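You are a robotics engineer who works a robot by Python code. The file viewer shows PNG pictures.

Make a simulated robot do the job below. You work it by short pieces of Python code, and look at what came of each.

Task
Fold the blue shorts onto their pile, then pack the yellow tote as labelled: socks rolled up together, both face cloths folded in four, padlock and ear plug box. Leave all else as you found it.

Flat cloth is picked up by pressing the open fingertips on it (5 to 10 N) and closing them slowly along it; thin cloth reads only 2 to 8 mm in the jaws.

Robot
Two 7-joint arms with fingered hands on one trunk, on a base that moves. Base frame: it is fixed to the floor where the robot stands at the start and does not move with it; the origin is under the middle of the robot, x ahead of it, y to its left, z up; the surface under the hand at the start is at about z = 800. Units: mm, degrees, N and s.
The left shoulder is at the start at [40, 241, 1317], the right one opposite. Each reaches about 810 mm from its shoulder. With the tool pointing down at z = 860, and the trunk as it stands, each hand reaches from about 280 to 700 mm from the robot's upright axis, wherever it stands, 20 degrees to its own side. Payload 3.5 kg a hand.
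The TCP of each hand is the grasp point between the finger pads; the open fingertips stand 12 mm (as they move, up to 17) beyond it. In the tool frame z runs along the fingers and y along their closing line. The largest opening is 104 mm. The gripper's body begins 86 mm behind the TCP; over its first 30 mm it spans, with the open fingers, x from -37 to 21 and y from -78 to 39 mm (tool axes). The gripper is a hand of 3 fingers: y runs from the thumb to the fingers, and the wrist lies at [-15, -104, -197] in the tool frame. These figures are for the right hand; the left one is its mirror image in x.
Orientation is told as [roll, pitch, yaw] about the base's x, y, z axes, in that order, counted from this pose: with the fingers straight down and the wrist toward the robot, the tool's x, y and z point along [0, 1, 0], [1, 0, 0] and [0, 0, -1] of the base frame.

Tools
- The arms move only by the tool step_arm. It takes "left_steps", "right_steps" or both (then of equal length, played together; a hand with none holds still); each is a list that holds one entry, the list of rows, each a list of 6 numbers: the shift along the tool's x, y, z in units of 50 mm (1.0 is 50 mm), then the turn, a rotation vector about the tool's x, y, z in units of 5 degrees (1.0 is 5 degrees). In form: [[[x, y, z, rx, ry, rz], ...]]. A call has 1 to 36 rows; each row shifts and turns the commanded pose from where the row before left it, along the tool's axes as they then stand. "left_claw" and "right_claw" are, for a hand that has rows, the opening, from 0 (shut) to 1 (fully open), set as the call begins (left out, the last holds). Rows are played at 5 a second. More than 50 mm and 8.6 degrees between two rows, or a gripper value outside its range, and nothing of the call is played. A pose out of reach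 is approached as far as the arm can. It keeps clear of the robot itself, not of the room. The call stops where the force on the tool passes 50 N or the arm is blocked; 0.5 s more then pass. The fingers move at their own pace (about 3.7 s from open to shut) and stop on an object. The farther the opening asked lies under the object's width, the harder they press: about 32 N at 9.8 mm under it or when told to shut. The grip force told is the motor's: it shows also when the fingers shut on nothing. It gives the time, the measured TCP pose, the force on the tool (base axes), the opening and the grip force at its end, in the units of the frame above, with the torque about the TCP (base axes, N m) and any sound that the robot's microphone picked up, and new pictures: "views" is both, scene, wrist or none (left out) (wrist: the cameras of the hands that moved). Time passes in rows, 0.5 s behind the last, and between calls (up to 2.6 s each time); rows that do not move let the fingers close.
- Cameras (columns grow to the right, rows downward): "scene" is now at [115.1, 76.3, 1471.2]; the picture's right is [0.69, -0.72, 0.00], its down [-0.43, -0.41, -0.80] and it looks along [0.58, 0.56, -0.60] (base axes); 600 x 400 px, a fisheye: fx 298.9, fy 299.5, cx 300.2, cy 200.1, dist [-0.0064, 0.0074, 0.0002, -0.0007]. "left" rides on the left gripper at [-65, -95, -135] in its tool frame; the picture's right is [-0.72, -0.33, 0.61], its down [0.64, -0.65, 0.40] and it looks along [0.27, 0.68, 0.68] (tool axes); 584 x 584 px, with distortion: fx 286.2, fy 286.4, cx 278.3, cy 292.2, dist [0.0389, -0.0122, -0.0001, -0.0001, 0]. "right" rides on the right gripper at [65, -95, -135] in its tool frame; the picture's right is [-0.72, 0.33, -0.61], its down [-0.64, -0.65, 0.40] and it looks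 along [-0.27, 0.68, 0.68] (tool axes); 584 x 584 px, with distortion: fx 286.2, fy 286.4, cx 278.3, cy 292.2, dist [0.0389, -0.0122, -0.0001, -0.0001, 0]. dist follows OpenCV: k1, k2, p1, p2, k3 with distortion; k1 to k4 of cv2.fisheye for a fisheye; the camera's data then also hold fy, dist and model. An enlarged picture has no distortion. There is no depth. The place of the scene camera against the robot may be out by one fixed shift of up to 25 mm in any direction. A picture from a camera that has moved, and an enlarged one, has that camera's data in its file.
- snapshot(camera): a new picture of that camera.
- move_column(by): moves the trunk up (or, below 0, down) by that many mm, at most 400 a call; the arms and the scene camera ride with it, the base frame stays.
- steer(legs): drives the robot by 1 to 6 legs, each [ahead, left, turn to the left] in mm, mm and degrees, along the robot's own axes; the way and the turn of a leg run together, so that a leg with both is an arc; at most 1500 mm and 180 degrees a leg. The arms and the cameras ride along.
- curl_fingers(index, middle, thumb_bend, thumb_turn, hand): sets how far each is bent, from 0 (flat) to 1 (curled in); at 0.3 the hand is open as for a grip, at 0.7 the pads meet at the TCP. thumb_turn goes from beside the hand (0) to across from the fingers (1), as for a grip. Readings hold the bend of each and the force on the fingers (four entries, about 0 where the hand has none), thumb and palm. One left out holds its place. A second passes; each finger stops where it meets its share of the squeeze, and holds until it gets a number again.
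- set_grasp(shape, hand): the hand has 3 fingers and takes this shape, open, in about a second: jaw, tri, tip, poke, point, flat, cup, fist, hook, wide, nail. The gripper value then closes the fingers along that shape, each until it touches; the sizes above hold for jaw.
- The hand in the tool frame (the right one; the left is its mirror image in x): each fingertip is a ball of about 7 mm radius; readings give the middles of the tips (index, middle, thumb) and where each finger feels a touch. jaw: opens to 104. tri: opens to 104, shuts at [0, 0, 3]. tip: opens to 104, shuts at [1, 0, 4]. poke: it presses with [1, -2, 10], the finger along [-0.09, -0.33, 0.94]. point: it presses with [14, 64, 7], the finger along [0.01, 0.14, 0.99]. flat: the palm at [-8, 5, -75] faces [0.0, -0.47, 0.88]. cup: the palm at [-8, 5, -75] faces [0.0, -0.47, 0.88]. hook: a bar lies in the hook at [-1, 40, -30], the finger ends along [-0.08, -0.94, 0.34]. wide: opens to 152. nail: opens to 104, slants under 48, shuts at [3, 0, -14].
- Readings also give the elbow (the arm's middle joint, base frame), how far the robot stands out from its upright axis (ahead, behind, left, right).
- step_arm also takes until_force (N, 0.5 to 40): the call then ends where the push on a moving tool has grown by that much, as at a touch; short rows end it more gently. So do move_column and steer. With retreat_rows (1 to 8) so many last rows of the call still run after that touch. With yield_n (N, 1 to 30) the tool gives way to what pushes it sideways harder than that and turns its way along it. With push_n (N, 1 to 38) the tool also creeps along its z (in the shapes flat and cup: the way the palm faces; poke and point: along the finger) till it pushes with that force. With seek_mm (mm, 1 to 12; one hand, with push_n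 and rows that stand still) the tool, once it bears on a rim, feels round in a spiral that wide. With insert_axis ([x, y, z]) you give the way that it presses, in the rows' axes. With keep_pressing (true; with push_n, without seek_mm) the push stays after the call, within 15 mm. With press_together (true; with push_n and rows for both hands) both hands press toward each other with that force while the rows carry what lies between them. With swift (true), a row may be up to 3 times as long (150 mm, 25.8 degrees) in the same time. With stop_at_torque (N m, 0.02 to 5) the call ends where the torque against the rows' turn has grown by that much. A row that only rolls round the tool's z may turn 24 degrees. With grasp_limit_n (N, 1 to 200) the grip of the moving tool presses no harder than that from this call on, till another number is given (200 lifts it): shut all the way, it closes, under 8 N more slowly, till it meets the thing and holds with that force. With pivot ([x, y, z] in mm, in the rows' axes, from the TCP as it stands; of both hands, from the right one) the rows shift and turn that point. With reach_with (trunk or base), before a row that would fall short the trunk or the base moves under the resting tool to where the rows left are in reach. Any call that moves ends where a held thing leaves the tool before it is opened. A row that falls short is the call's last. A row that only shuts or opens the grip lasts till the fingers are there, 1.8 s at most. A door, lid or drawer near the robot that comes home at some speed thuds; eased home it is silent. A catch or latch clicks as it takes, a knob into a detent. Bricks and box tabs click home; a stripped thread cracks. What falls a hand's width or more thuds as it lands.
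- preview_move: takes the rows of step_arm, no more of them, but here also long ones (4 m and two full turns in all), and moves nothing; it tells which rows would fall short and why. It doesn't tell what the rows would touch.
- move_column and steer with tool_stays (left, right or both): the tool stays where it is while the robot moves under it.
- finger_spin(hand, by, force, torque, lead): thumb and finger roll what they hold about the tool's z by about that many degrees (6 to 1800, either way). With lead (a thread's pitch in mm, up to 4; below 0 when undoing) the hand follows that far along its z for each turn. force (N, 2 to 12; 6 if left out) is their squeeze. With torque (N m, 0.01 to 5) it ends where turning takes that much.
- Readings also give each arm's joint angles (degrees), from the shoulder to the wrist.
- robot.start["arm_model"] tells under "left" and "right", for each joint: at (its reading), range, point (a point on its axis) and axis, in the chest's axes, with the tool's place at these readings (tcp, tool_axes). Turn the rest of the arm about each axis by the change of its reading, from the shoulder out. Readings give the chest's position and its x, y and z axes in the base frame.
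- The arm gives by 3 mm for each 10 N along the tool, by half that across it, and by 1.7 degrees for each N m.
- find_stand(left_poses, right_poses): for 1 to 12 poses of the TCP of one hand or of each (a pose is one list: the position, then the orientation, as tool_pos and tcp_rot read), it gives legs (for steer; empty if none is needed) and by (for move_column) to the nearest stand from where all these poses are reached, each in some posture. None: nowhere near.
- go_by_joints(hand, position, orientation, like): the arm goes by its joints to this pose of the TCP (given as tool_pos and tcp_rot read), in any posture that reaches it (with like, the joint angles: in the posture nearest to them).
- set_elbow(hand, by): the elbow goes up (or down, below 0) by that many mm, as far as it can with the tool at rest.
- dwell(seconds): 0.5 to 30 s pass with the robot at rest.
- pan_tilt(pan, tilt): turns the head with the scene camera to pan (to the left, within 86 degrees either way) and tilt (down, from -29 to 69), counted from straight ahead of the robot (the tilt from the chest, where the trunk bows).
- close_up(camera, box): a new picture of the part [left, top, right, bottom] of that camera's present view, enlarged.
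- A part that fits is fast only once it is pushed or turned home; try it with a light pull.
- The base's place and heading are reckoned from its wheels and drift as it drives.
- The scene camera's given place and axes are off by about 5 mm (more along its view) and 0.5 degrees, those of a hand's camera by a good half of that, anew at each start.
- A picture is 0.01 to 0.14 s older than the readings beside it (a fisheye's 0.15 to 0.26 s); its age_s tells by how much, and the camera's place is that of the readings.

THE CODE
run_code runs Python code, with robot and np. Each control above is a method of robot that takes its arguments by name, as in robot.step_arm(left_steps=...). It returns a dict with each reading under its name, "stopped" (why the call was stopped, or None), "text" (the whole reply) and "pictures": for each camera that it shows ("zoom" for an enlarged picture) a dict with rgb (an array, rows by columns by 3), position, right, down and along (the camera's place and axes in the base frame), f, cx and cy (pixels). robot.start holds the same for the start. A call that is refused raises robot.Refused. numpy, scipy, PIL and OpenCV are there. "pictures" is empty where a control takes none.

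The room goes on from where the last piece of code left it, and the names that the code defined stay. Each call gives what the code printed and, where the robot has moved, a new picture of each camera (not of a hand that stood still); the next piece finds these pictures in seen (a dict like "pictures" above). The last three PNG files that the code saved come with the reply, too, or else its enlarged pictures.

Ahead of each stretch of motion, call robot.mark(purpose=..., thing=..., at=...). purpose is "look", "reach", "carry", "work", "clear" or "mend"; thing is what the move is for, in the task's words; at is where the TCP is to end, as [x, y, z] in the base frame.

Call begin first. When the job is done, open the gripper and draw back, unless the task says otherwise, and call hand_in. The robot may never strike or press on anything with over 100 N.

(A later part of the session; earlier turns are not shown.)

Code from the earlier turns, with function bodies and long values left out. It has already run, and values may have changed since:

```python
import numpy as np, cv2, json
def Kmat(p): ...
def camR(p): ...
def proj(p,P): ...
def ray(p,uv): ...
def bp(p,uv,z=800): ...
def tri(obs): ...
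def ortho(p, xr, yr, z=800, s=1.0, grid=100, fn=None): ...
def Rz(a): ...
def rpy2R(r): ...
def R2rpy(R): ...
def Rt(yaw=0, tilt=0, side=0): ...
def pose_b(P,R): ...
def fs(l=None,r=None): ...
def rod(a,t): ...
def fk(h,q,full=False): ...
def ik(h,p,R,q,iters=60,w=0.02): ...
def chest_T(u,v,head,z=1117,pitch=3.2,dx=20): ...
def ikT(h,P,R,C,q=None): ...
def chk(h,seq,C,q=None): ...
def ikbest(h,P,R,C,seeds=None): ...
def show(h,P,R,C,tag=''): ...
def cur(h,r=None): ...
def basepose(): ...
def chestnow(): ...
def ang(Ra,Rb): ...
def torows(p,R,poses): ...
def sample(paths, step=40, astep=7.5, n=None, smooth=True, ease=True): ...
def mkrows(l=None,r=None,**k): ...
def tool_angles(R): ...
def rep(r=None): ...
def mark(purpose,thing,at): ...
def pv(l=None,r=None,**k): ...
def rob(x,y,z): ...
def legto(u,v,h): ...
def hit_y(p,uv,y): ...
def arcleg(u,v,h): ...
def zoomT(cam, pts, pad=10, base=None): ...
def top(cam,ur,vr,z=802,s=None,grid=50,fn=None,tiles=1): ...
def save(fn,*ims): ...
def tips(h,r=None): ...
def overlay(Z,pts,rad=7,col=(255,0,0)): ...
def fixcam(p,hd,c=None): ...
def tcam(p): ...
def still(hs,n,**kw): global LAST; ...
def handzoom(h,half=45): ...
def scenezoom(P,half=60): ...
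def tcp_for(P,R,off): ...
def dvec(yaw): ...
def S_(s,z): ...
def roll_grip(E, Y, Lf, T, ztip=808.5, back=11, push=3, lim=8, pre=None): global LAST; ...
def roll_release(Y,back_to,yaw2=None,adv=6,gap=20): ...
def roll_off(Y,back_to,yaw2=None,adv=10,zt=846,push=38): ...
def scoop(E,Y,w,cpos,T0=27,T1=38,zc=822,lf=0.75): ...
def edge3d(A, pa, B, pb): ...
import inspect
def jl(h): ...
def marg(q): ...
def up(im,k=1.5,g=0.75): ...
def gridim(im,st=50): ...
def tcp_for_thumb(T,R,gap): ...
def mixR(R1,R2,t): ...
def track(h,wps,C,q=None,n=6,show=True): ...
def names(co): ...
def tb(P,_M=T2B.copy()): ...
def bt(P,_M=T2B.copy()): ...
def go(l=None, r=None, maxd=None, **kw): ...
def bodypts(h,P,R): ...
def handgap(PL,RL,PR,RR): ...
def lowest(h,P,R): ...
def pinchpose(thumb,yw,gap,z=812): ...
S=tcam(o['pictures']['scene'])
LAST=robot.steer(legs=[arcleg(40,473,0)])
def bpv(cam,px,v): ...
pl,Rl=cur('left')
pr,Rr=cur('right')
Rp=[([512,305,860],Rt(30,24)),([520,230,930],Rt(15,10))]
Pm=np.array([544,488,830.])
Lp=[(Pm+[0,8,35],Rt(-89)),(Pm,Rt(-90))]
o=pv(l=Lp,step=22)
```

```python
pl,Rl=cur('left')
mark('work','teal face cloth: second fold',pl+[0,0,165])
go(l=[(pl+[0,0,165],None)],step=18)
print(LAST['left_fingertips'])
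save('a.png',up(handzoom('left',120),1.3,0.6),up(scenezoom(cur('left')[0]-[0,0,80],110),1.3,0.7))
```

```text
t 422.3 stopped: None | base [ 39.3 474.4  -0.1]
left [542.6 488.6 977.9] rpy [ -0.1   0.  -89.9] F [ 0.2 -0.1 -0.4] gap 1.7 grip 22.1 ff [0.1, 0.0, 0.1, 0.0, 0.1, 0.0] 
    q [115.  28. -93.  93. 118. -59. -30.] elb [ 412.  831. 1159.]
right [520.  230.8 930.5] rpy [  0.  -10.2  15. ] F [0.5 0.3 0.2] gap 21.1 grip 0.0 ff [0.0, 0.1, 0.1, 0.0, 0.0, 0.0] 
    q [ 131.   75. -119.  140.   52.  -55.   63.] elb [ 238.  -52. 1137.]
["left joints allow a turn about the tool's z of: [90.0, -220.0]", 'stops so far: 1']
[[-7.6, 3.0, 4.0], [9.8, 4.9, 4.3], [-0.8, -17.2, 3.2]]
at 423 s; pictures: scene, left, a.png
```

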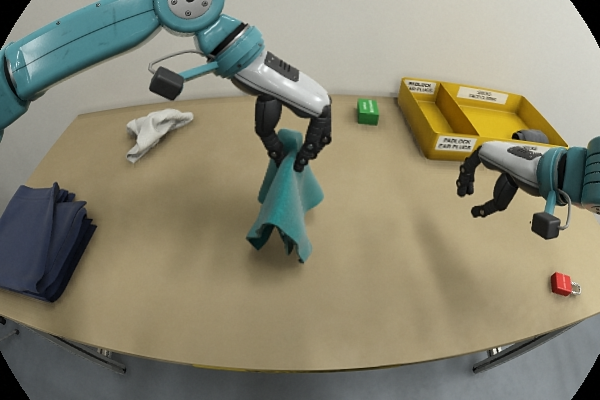

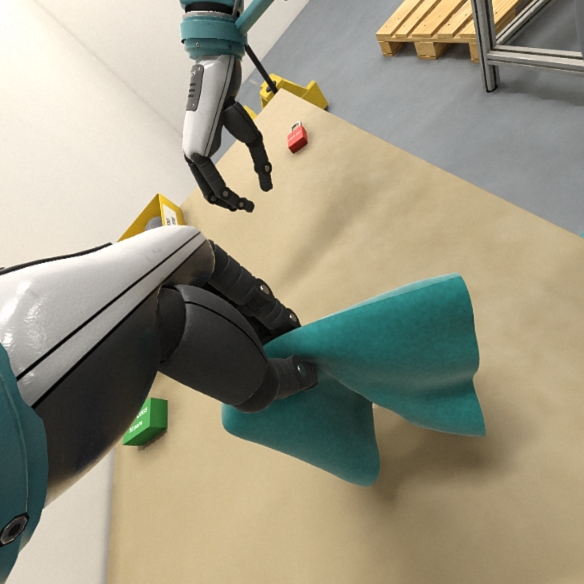

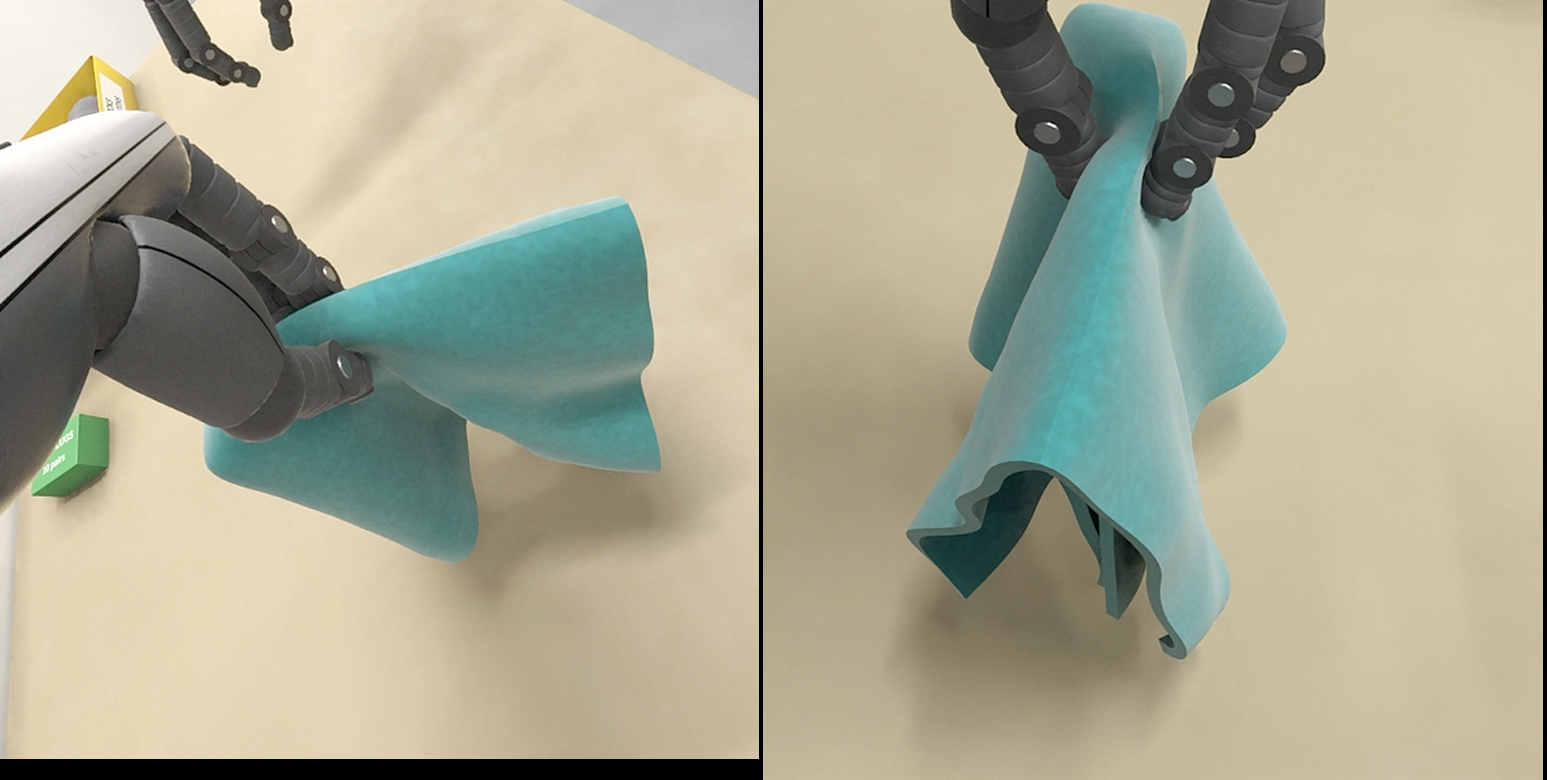

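```python
c_,Rc_=chestnow(); bu,bv,bh=basepose(); print(c_,bu,bv,bh,np.degrees(np.arcsin(-Rc_[2,0])))
def CT(u,v,h): return chest_T(u,v,h,c_[2],np.degrees(np.arcsin(-Rc_[2,0])),c_[0]-bu)
def reach(h,C_,poses,q=None):
    q=LAST[h+'_joint angles'] if q is None else q; out=[]
    for P,R_ in poses:
        q,ep,er,pts=ikT(h,P,R_,C_,q); out.append((round(ep),round(er),int(q[3]),int(q[5]),int(q[1])))
    return out
for uc in (835,955):
  for st in [(125,60,-45),(128,60,-65),(128,0,-65),(128,100,-80)]:
    for sd in (0,12):
        poses=[([uc,130,950],Rt(-90,0,sd)),([uc,0,900],Rt(-90,-10,sd)),([uc,-85,828],Rt(-90,-20,sd))]
        print(uc,st,sd,reach('left',CT(*st),poses))
print(Rt(-90,0,12)[:,2],Rt(-90,-20,0)[:,2])
o=robot.find_stand(left_poses=[pose_b(np.array(P,float),R_) for P,R_ in [([955,130,950],Rt(-90)),([955,-85,828],Rt(-90,-20))]]); print(o['text'])
```

```text
[ 120.7  473.  1106.3] 39.32255325375916 474.43256296928575 -0.10000000000000142 12.773649493719168
835 (125, 60, -45) 0 [(0, 0, 76, -79, 90), (0, 0, 76, -77, 69), (0, 0, 59, -78, 48)]
835 (125, 60, -45) 12 [(0, 0, 90, -66, 97), (0, 0, 89, -68, 75), (0, 0, 75, -72, 53)]
835 (128, 60, -65) 0 [(0, 0, 76, -86, 120), (0, 0, 86, -69, 106), (0, 0, 80, -67, 87)]
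835 (128, 60, -65) 12 [(0, 0, 89, -78, 127), (0, 0, 99, -59, 112), (0, 0, 92, -58, 92)]
835 (128, 0, -65) 0 [(0, 0, 67, -92, 122), (0, 0, 85, -73, 113), (0, 0, 84, -63, 96)]
835 (128, 0, -65) 12 [(0, 0, 81, -85, 130), (0, 0, 97, -63, 119), (0, 0, 96, -53, 102)]
835 (128, 100, -80) 0 [(0, 0, 70, -92, 134), (0, 0, 84, -74, 123), (0, 0, 80, -61, 105)]
835 (128, 100, -80) 12 [(0, 0, 83, -91, 140), (0, 0, 97, -66, 129), (0, 0, 93, -51, 110)]
955 (125, 60, -45) 0 [(22, 2, 19, -94, 60), (23, 1, 7, -86, 39), (49, 3, 7, -78, 28)]
955 (125, 60, -45) 12 [(0, 0, 36, -83, 68), (0, 0, 35, -77, 50), (18, 2, 2, -69, 24)]
955 (128, 60, -65) 0 [(15, 2, 11, -102, 84), (0, 0, 18, -92, 71), (14, 3, 2, -81, 52)]
955 (128, 60, -65) 12 [(0, 0, 38, -86, 99), (0, 0, 55, -69, 91), (0, 0, 45, -69, 72)]
955 (128, 0, -65) 0 [(28, 4, 11, -104, 89), (1, 0, 11, -95, 74), (3, 0, 11, -85, 61)]
955 (128, 0, -65) 12 [(2, 0, 12, -98, 91), (904, 179, 2, -115, 12), (1123, 158, 2, -33, -23)]
955 (128, 100, -80) 0 [(24, 3, 10, -105, 98), (4, 1, 11, -94, 84), (11, 1, 7, -83, 70)]
955 (128, 100, -80) 12 [(0, 0, 20, -94, 108), (0, 0, 51, -73, 107), (0, 0, 45, -61, 91)]
[ 0.2  0.  -1. ] [-0.   0.3 -0.9]
legs: [[150.0, -450.0, 0.0], [0.0, 0.0, -60.0]]
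by: 0.0
at 424 s; pictures: scene
```

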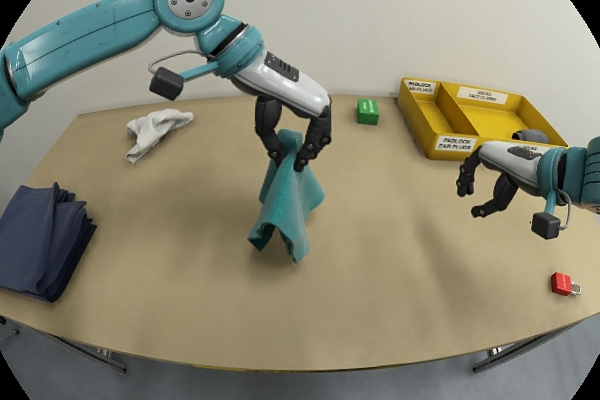

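```python
Lc=tcam(robot.snapshot(camera='left')['pictures']['left'])
print('jack',bp(Lc,(322,105),60),bp(Lc,(285,80),200),bp(Lc,(265,95),100),'table corner',bp(Lc,(283,89),800))
print('handle',tri([(S if False else tcam(seen['scene']),(300,200)),(Lc,(250,55))]) if False else '')
pl,Rl=cur('left')
for st in [(70,330,-13),(100,180,-27),(122,30,-40)]:
    print(st,reach('left',CT(*st),[(pl,Rl)]))
print(reach('left',CT(122,30,-40),[(pl,Rl),([720,380,970],Rl),([842,250,955],Rl),([842,67,922],Rt(-90,-5)),([842,-60,828],Rt(-90,-25))]))
```

```text
jack [[  -39.  -1593.9    60. ]] [[   -9.6 -2057.5   200. ]] [[  125.2 -2489.    100. ]] table corner [[ 333.  -289.5  800. ]]
handle 
(70, 330, -13) [(0, 0, 118, -73, 76)]
(100, 180, -27) [(0, 0, 114, -89, 123)]
(122, 30, -40) [(0, 0, 75, -105, 142)]
[(0, 0, 75, -105, 142), (0, 0, 68, -98, 114), (0, 0, 52, -96, 86), (0, 0, 71, -82, 72), (0, 0, 53, -82, 42)]
at 424 s; pictures: none, as the robot has not moved
```

```python
mark('carry','teal face cloth',[842,250,955])
LAST=robot.steer(legs=[arcleg(85,350,-2)]); rep()
if not LAST['stopped']:
    LAST=robot.steer(legs=[arcleg(122,30,-40)],tool_stays='left'); rep()
LAST=robot.pan_tilt(pan=38,tilt=32)
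save('a.png',top('scene',(720,1070),(-310,240),z=880,s=1.9))
```

```text
t 426.0 stopped: None | base [ 87.2 349.7  -1.6]
left [590.5 350.  977.7] rpy [ -0.1   0.1 -91.5] F [-0.2 -0.6 -0.3] gap 1.7 grip 21.8 ff [0.0, 0.0, 0.0, 0.1, 0.0, 0.1] 
    q [115.  28. -93.  93. 118. -59. -30.] elb [ 470.  697. 1159.]
right [559.9  92.3 929.9] rpy [ -0.  -10.2  13.4] F [0.3 0.2 0.2] gap 21.1 grip 0.0 ff [0.0, 0.0, 0.0, 0.0, 0.0, 0.0] 
    q [ 131.   75. -119.  140.   52.  -55.   63.] elb [ 270. -182. 1137.]
Traceback (most recent call last):
  File "code141", line 3, in <module>
    LAST=robot.steer(legs=[arcleg(85,350,-2)]); rep()
                                                ~~~^^
  File "code12", line 53, in rep
    extra=[l for l in r['text'].split('\n') if not any(l.startswith(k) for k in st.keys())]
                                                                                ^^^^^^^
AttributeError: 'tuple' object has no attribute 'keys'
at 426 s; pictures: scene, right, left
```

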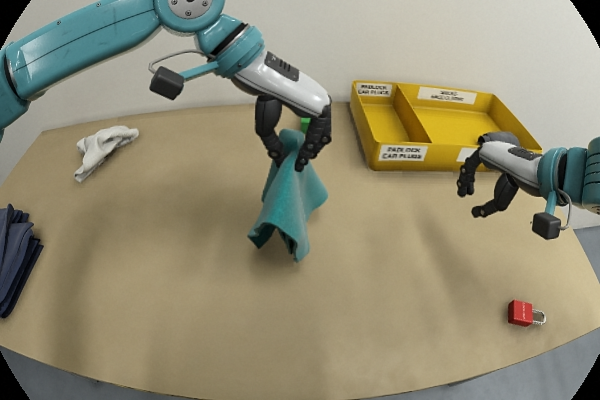

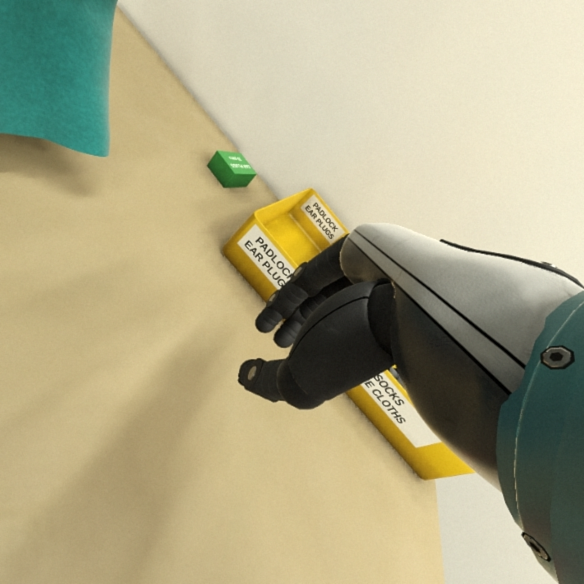

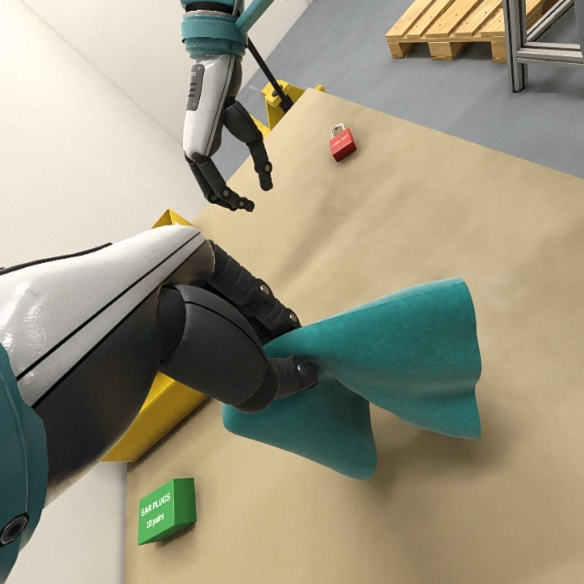

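```python
src=inspect.getsource(rep).replace('st.keys()','robot.start.keys()'); exec(src)
LAST=robot.steer(legs=[arcleg(122,30,-40)],tool_stays='left'); rep()
LAST=robot.pan_tilt(pan=38,tilt=32)
save('a.png',top('scene',(720,1070),(-310,240),z=880,s=1.9))
```

```text
t 436.0 stopped: None | base [134.4  33.8 -38.7]
left [591.7 367.6 977.9] rpy [  0.1   0.  -90.5] F [ 0.1 -0.  -0.2] gap 0.0 grip 22.1 ff [0.0, 0.0, 0.0, 0.0, 0.1, 0.0] 
    q [ 124.  135.  -77.  104.  121. -112.  -68.] elb [ 364.  459. 1037.]
right [ 352.7 -452.4  930. ] rpy [  0.  -10.2 -23.8] F [0.8 0.  0.7] gap 21.1 grip 0.2 ff [0.0, 0.1, 0.0, 0.1, 0.0, 0.0] 
    q [ 131.   75. -119.  140.   51.  -55.   63.] elb [ -44. -496. 1137.]
['stops so far: 1']
at 437 s; pictures: scene, right, left, a.png
```

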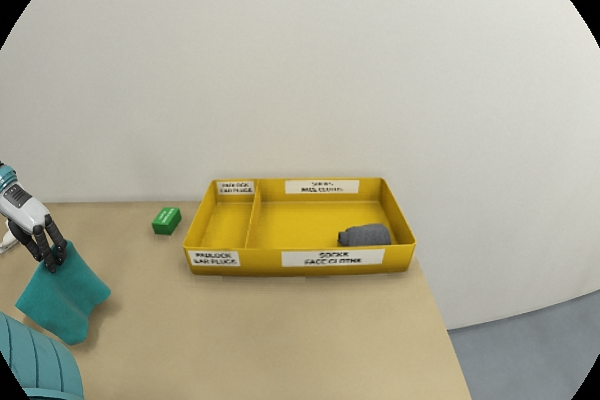

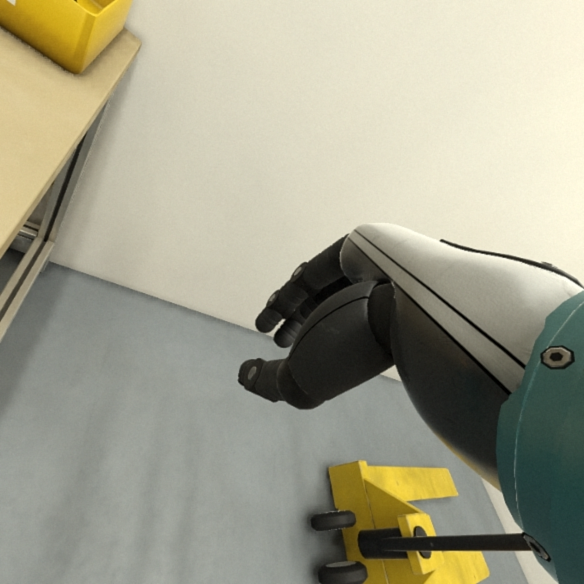

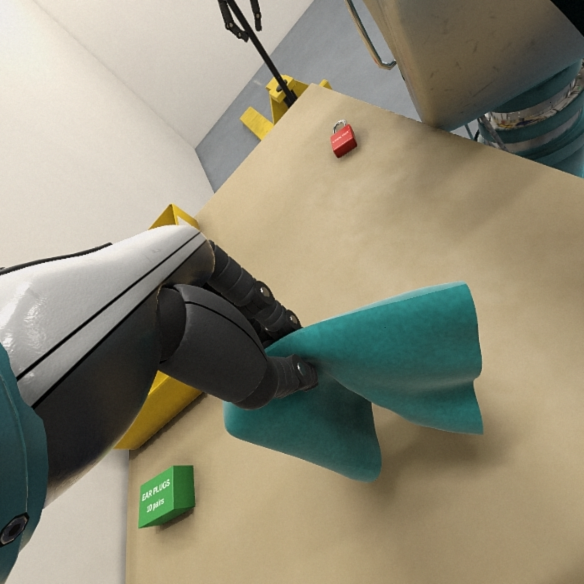

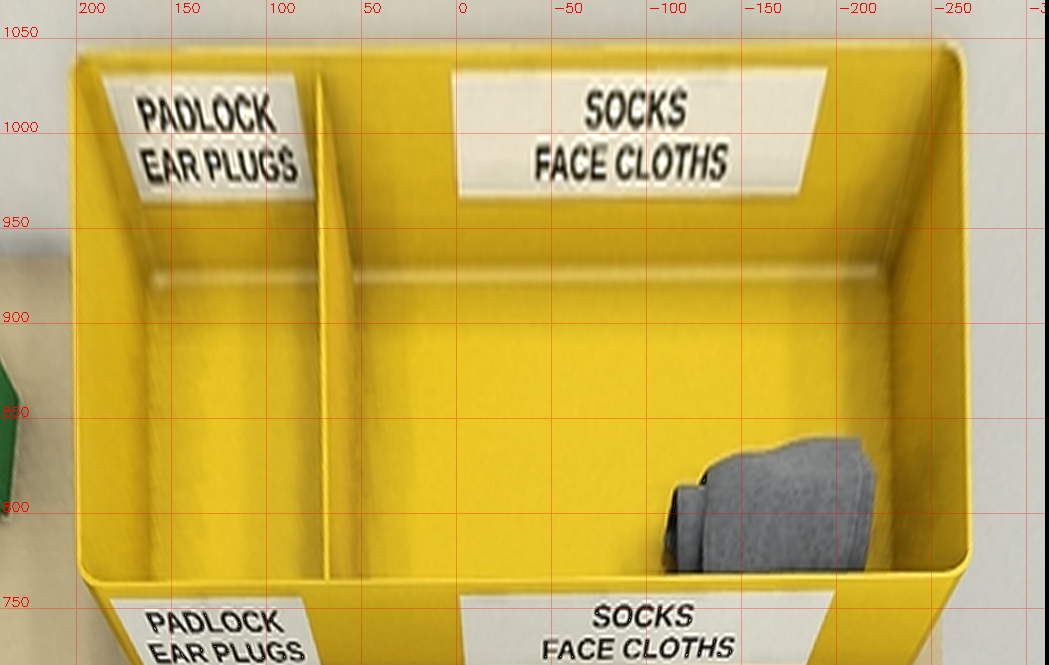

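```python
print(LAST['left_fingertips'])
pl,Rl=cur('left')
Zs=zoomT('scene',[pl+[-90,0,-160],pl+[90,0,20],pl+[0,-60,-160]],pad=5)
uc=852
Lp=[([740,330,975],Rt(-90)),([uc-10,250,962],Rt(-90)),([uc,150,932],Rt(-90,-3)),([uc,69,922],Rt(-90,-6)),([uc,15,897],Rt(-90,-12)),([uc,-28,860],Rt(-90,-19)),([uc,-58,836],Rt(-90,-24))]
o=pv(l=Lp,step=25,astep=5)
save('a.png',up(Zs['rgb'],1.4,0.6))
```

```text
[[-7.1, 1.4, 3.7], [12.6, 4.7, 5.5], [0.8, -16.6, 4.2]]
29 rows: every row is in reach
left fingertips at the last pose, as now bent (base frame): [[802.0, 274.0, 832.0], [820.0, 280.0, 830.0], [802.0, 294.0, 840.0]]
at 437 s; pictures: scene, a.png
```

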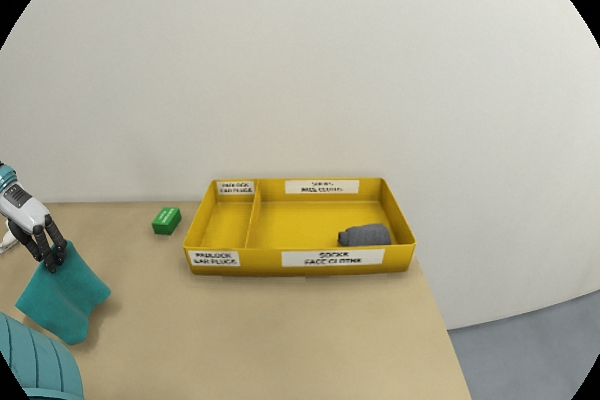

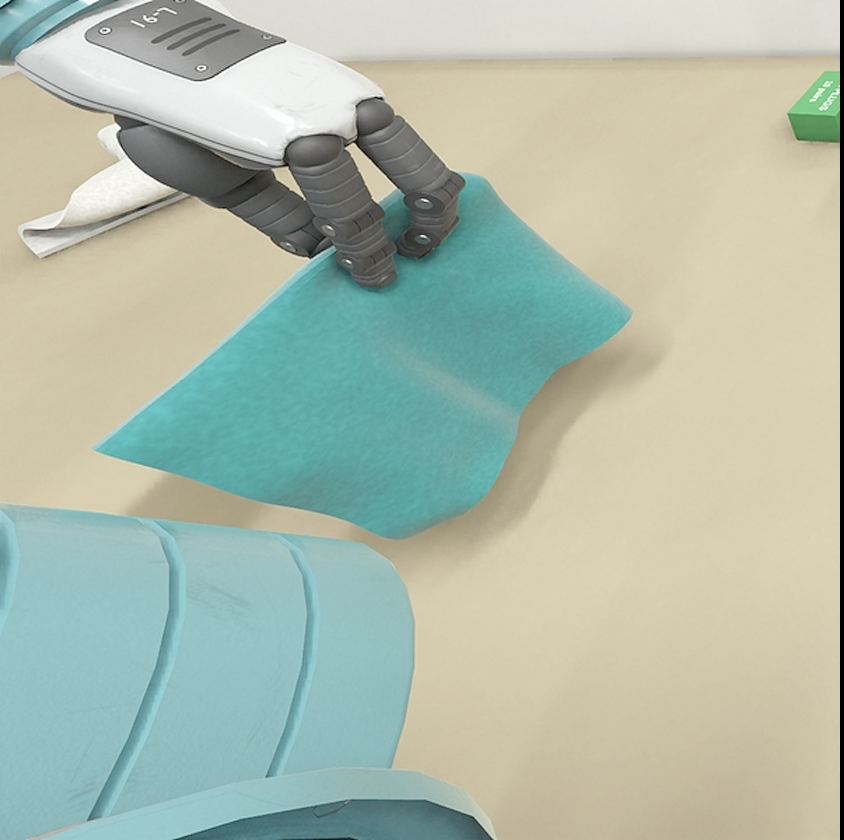

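```python
mark('carry','teal face cloth',Lp[-1][0])
go(l=Lp,step=25,astep=5)
print(LAST['left_fingertips'])
save('a.png',up(zoomT('scene',[[765,-140,880],[765,90,880],[960,-140,830],[960,90,830]],pad=3)['rgb'],1.3,0.7),up(zoomT('left',[[770,-110,810],[770,70,810],[940,-110,810],[940,70,810]],pad=3)['rgb'],1.3,0.7))
```

```text
t 443.7 stopped: None | base [134.4  33.8 -38.7]
left [852.5 -57.3 836.8] rpy [  0.3  23.8 -89.5] F [ 0.3 -0.2  0.8] gap 0.0 grip 22.7 ff [0.0, 0.0, 0.1, 0.0, 0.0, 0.1] 
    q [100.  41. -94.  51. 100. -74. -43.] elb [ 662.  148. 1087.]
right [ 352.9 -452.1  930.4] rpy [  0.  -10.2 -23.8] F [0.5 0.6 0.3] gap 21.1 grip 0.0 ff [0.1, 0.0, 0.0, 0.0, 0.1, 0.0] 
    q [ 131.   75. -119.  140.   52.  -55.   63.] elb [ -44. -496. 1136.]
["left joints allow a turn about the tool's z of: [10.0, -150.0]", 'stops so far: 1']
[[-6.5, -0.7, 3.0], [11.4, 1.8, 4.4], [1.2, -17.8, 4.3]]
at 444 s; pictures: scene, left, a.png
```

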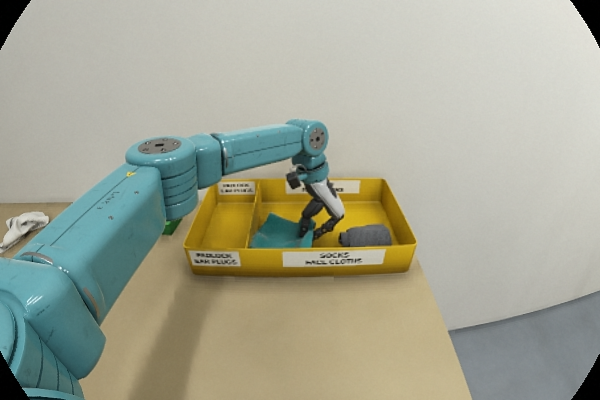

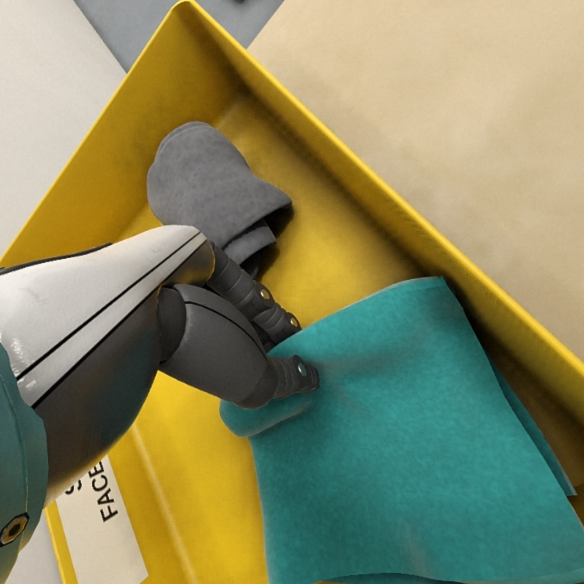

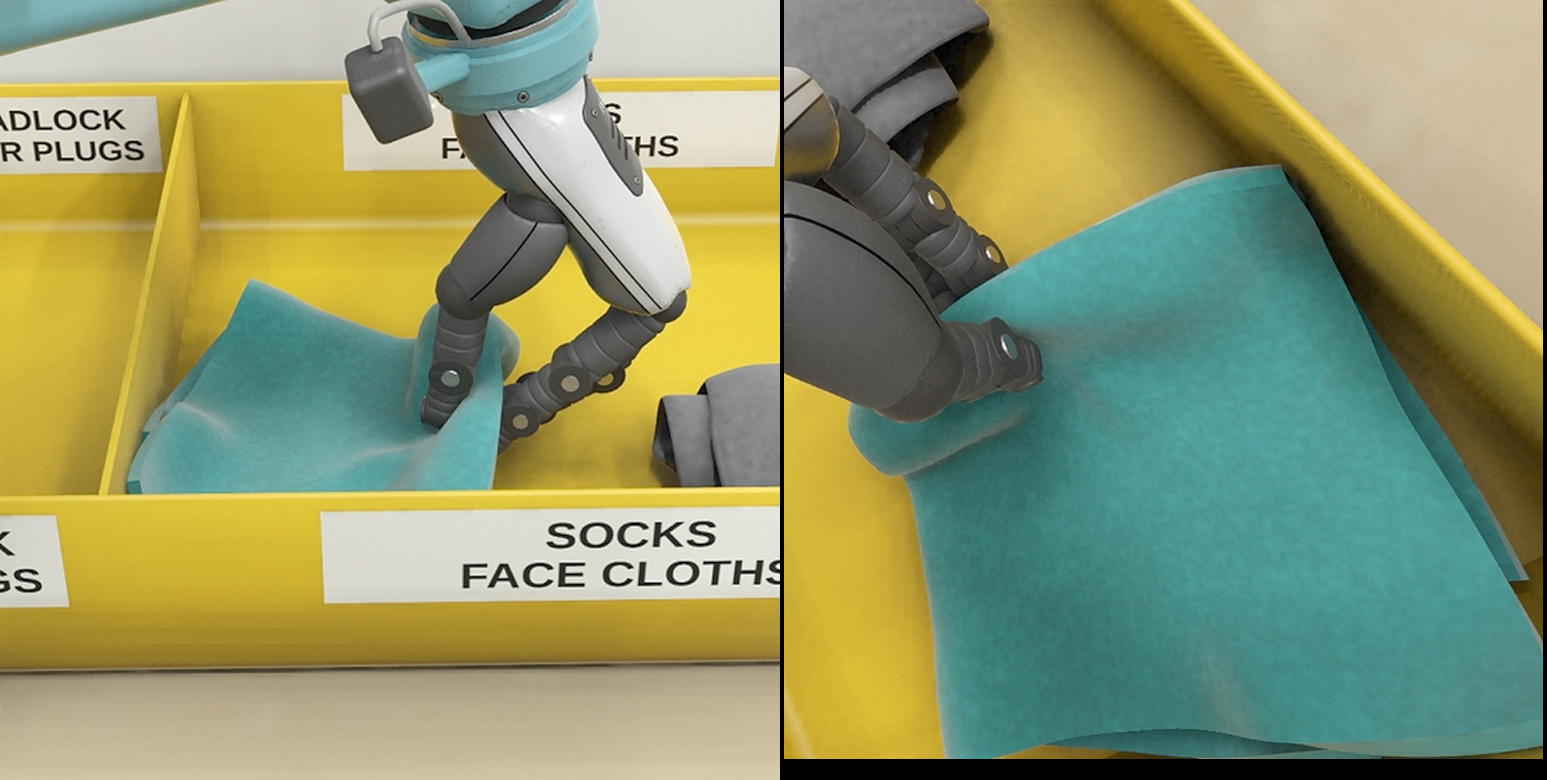

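```python
mark('carry','teal face cloth',[860,-65,831])
go(l=[([860,-65,831],Rt(-90,-21))],step=8,quiet=True)
mark('clear','teal face cloth',[850,-50,960])
go(l=[([860,-72,835],Rt(-90,-14))],lc=0.26,n=4,quiet=True)
go(l=[([860,-76,870],Rt(-90,-5)),([845,-50,965],Rt(-88,0))],step=22)
save('a.png',up(zoomT('scene',[[765,-140,880],[765,90,880],[960,-140,830],[960,90,830]],pad=3)['rgb'],1.3,0.7),top('left',(750,980),(-150,90),z=822,s=3.3,grid=25))
```

```text
t 447.4 stopped: stopped in row 4 (left hand): the held thing left the tool; the commanded pose is now the measured one | base [134.4  33.8 -38.7]
left [857.9 -74.7 897. ] rpy [  0.1   3.8 -89.5] F [ 0.3 -0.5  0. ] gap 24.5 grip 0.0 ff [0.0, 0.0, 0.1, 0.1, 0.0, 0.0] 
    q [100.  51. -84.  59. 110. -68. -47.] elb [ 660.  200. 1094.]
right [ 353.  -452.4  929.8] rpy [  0.  -10.2 -23.8] F [0.2 0.  0.5] gap 21.1 grip 0.1 ff [0.0, 0.0, 0.0, 0.0, 0.0, 0.1] 
    q [ 131.   75. -120.  140.   51.  -55.   63.] elb [ -44. -496. 1137.]
["left joints allow a turn about the tool's z of: [20.0, -160.0]", 'stops so far: 1']
at 447 s; pictures: scene, left, a.png
```

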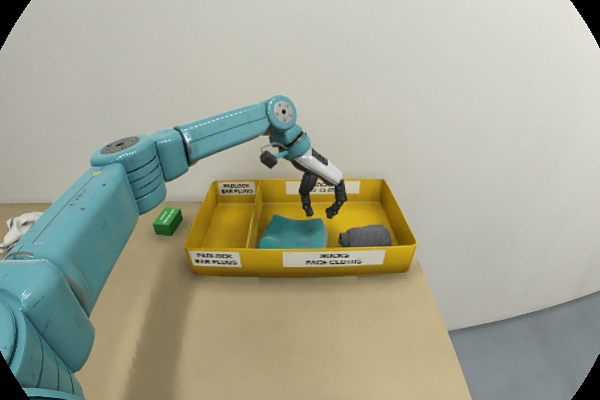

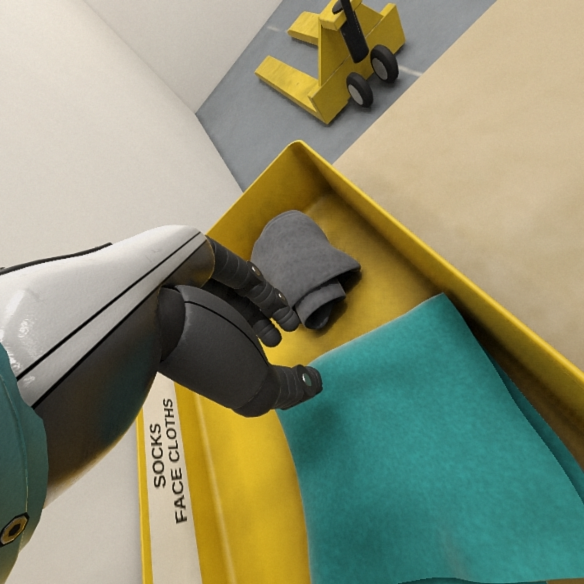

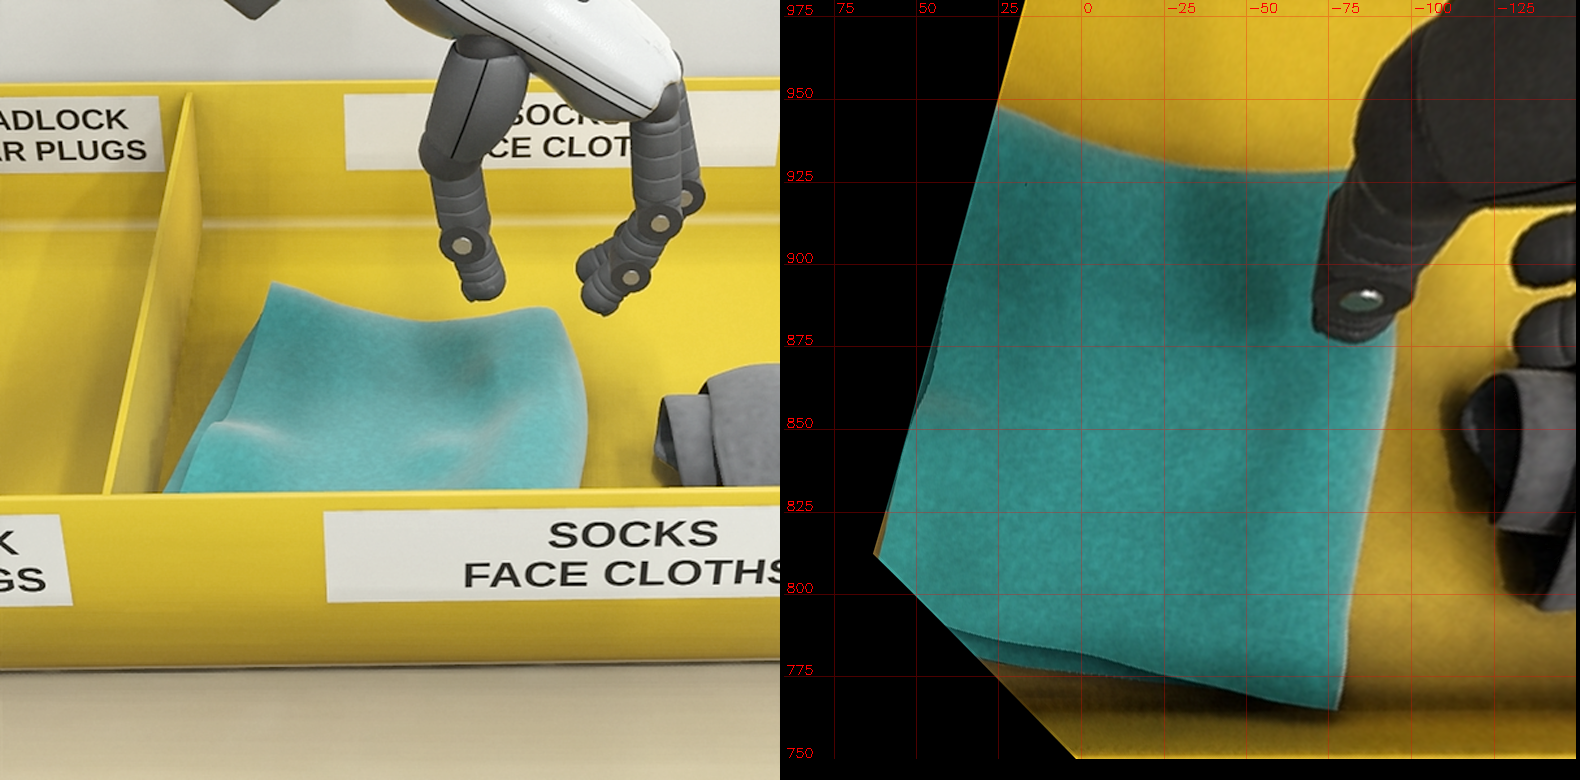

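```python
mark('clear','teal face cloth',[815,-45,990])
go(l=[([815,-45,990],Rt(-88,0))],lc=0.45,step=28,quiet=True)
t_tote=top('left',(750,1000),(-280,90),z=822,s=2.6,grid=50)
mark('reach','white face cloth',[800,900,990])
LAST=robot.steer(legs=[arcleg(112,780,-20)]); rep()
LAST=robot.pan_tilt(pan=28,tilt=36)
pts=[[720,760,800],[720,940,800],[960,760,850],[960,940,850]]
Zs=zoomT('scene',pts,pad=0); Zl=zoomT('left',pts,pad=0)
save('a.png',t_tote)
save('b.png',up(gridim(Zs['rgb']),1.5,1.2),up(gridim(Zl['rgb']),1.5,1.2))
```

```text
t 453.3 stopped: None | base [111.9 782.4 -19.5]
left [785.  928.8 989.9] rpy [ -0.   -0.1 -68.8] F [ 0.5 -0.5 -0.1] gap 43.7 grip 0.0 ff [0.0, 0.0, 0.1, 0.0, 0.1, 0.0] 
    q [107.  63. -79.  79. 109. -73. -34.] elb [ 524. 1164. 1119.]
right [481.2 392.8 930.3] rpy [  0.  -10.2  -4.8] F [0.1 0.5 0.5] gap 21.1 grip 0.0 ff [0.0, 0.0, 0.0, 0.0, 0.0, 0.0] 
    q [ 131.   75. -120.  140.   51.  -55.   63.] elb [ 120.  222. 1137.]
['stops so far: 1']
at 454 s; pictures: scene, right, left, a.png, b.png
```

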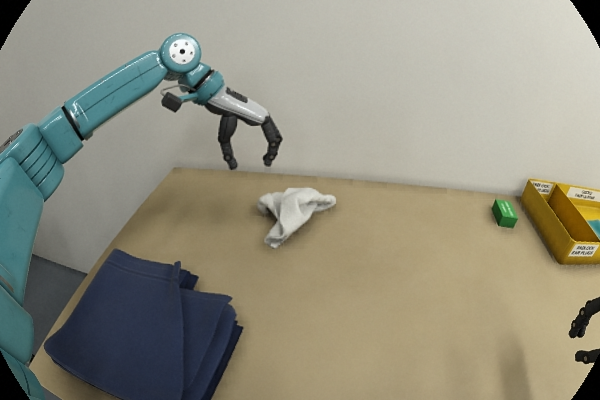

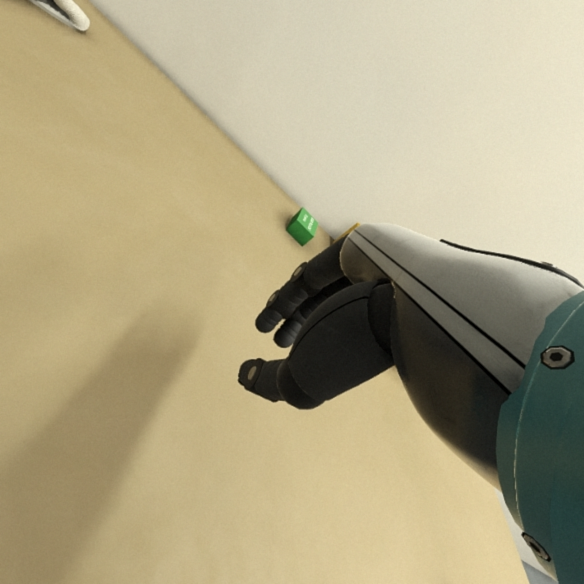

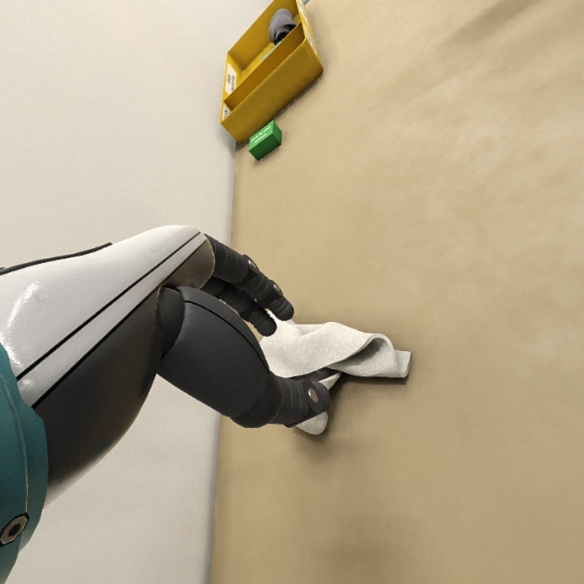

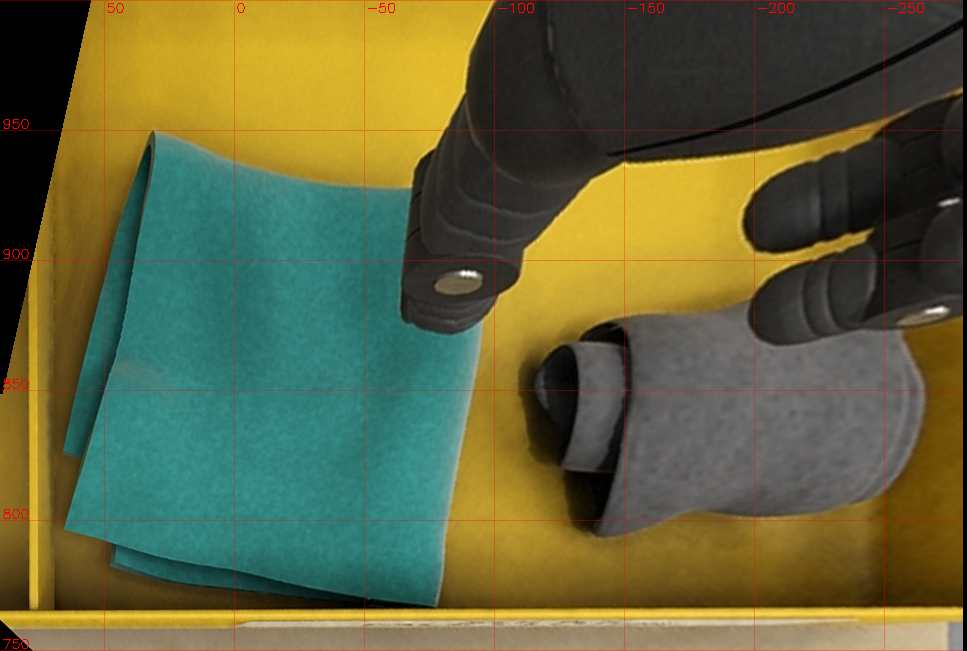

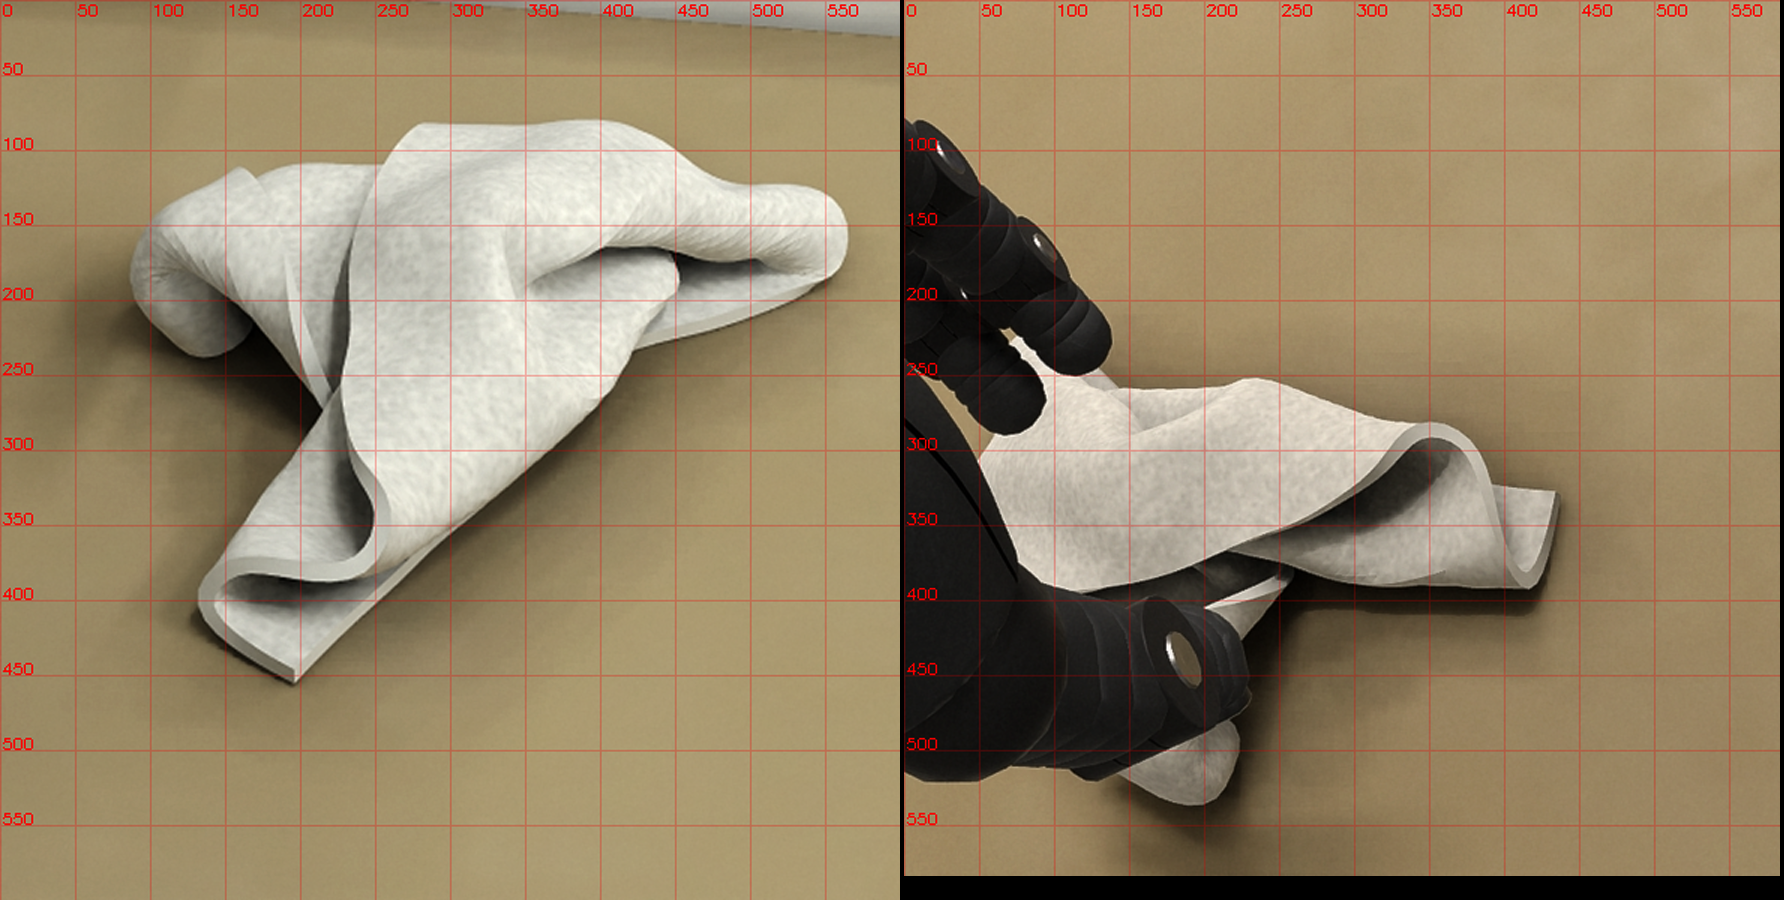

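```python
print('W1',tri([(Zs,(196,446)),(Zl,(434,328))]))
print('Sleft',tri([(Zs,(133,400)),(Zl,(418,392))]))
print('Stop',tri([(Zs,(259,350)),(Zl,(352,282))]))
print(Zs['position'],Zl['position'])
for z in (835,845,855): print(z,bp(Zs,(281,82),z))
```

```text
W1 (array([757. , 885.2, 803.5]), [1.8, 1.8])
Sleft (array([769.2, 910.5, 809.6]), [2.3, 2.3])
Stop (array([777.9, 866.6, 831. ]), [2.1, 2.1])
[ 336.   763.1 1246.4] [ 690.3  994.  1124. ]
835 [[936.6 887.  835. ]]
845 [[922. 884. 845.]]
855 [[907.4 881.  855. ]]
at 454 s; pictures: none, as the robot has not moved
```

```python
e=edge3d(Zs,[(240,315),(229,280),(232,240),(233,200),(238,165)],Zl,[(352,282),(320,305),(290,332),(250,355),(200,372),(150,388),(100,394)])
print(np.round(e,1))
C=chestnow()
for yw,tl in [(-75,35),(-65,35),(-55,40),(-85,40)]:
    R_=Rt(yw,tl); Pq=tcp_for_thumb([895,925,850],R_,45); Pg=tcp_for_thumb([897,872,832],R_,45)
    print(yw,tl,np.round(Pq),reach('left',C,[(Pq,R_),(Pg,R_)]),round(lowest('left',Pg,R_)))
```

```text
[[800.7 876.5 827.4   0. ]
 [816.4 883.6 829.5   0. ]
 [839.  887.3 829.5   0.2]
 [856.1 890.3 834.7   0.2]
 [874.4 892.1 837.4   0.2]]
-75 35 [901. 903. 870.] [(19, 1, 19, -78, 34), (16, 1, 16, -75, 27)] 866
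-65 35 [905. 904. 870.] [(0, 0, 30, -68, 36), (0, 0, 32, -66, 27)] 866
-55 40 [907. 907. 871.] [(0, 0, 52, -53, 39), (0, 0, 53, -53, 28)] 859
-85 40 [897. 904. 871.] [(47, 3, 23, -84, 38), (46, 3, 23, -81, 31)] 859
at 454 s; pictures: none, as the robot has not moved
```

```python
RW=Rt(-60,38); Pq=tcp_for_thumb([880,935,866],RW,45)
o=pv(l=[(Pq,RW)],step=28,astep=6)
if 'short' not in o['text']:
    mark('reach','top corner of the white face cloth',Pq)
    go(l=[(Pq,RW)],step=28,astep=6)
    pts=[[840,850,830],[950,850,850],[840,940,830],[950,920,850]]
    Zs=zoomT('scene',pts,pad=2); Zl=zoomT('left',pts,pad=10)
    save('a.png',up(gridim(Zs['rgb']),1.5,1.2),up(gridim(Zl['rgb']),1.5,1.2))
```

```text
8 rows: every row is in reach
left fingertips at the last pose, as now bent (base frame): [[484.0, 1168.0, 903.0], [494.0, 1182.0, 902.0], [449.0, 1203.0, 865.0]]
t 456.4 stopped: None | base [111.8 782.6 -19.5]
left [891.6 916.6 886.5] rpy [  0.1 -38.  -60.3] F [-2.  -0.1 -1.2] gap 43.9 grip 0.2 ff [0.0, 0.0, 0.0, 0.1, 0.0, 0.0] 
    q [ 71.  55. -56.  53. 146. -47. -84.] elb [ 528. 1137. 1013.]
right [481.2 392.8 930.2] rpy [  0.  -10.2  -4.8] F [0.5 0.3 0.3] gap 21.1 grip 0.0 ff [0.0, 0.0, 0.0, 0.0, 0.0, 0.1] 
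    q [ 131.   75. -120.  140.   51.  -55.   63.] elb [ 120.  223. 1137.]
["left joints allow a turn about the tool's z of: [20.0, -30.0]", 'stops so far: 1']
at 456 s; pictures: scene, left, a.png
```

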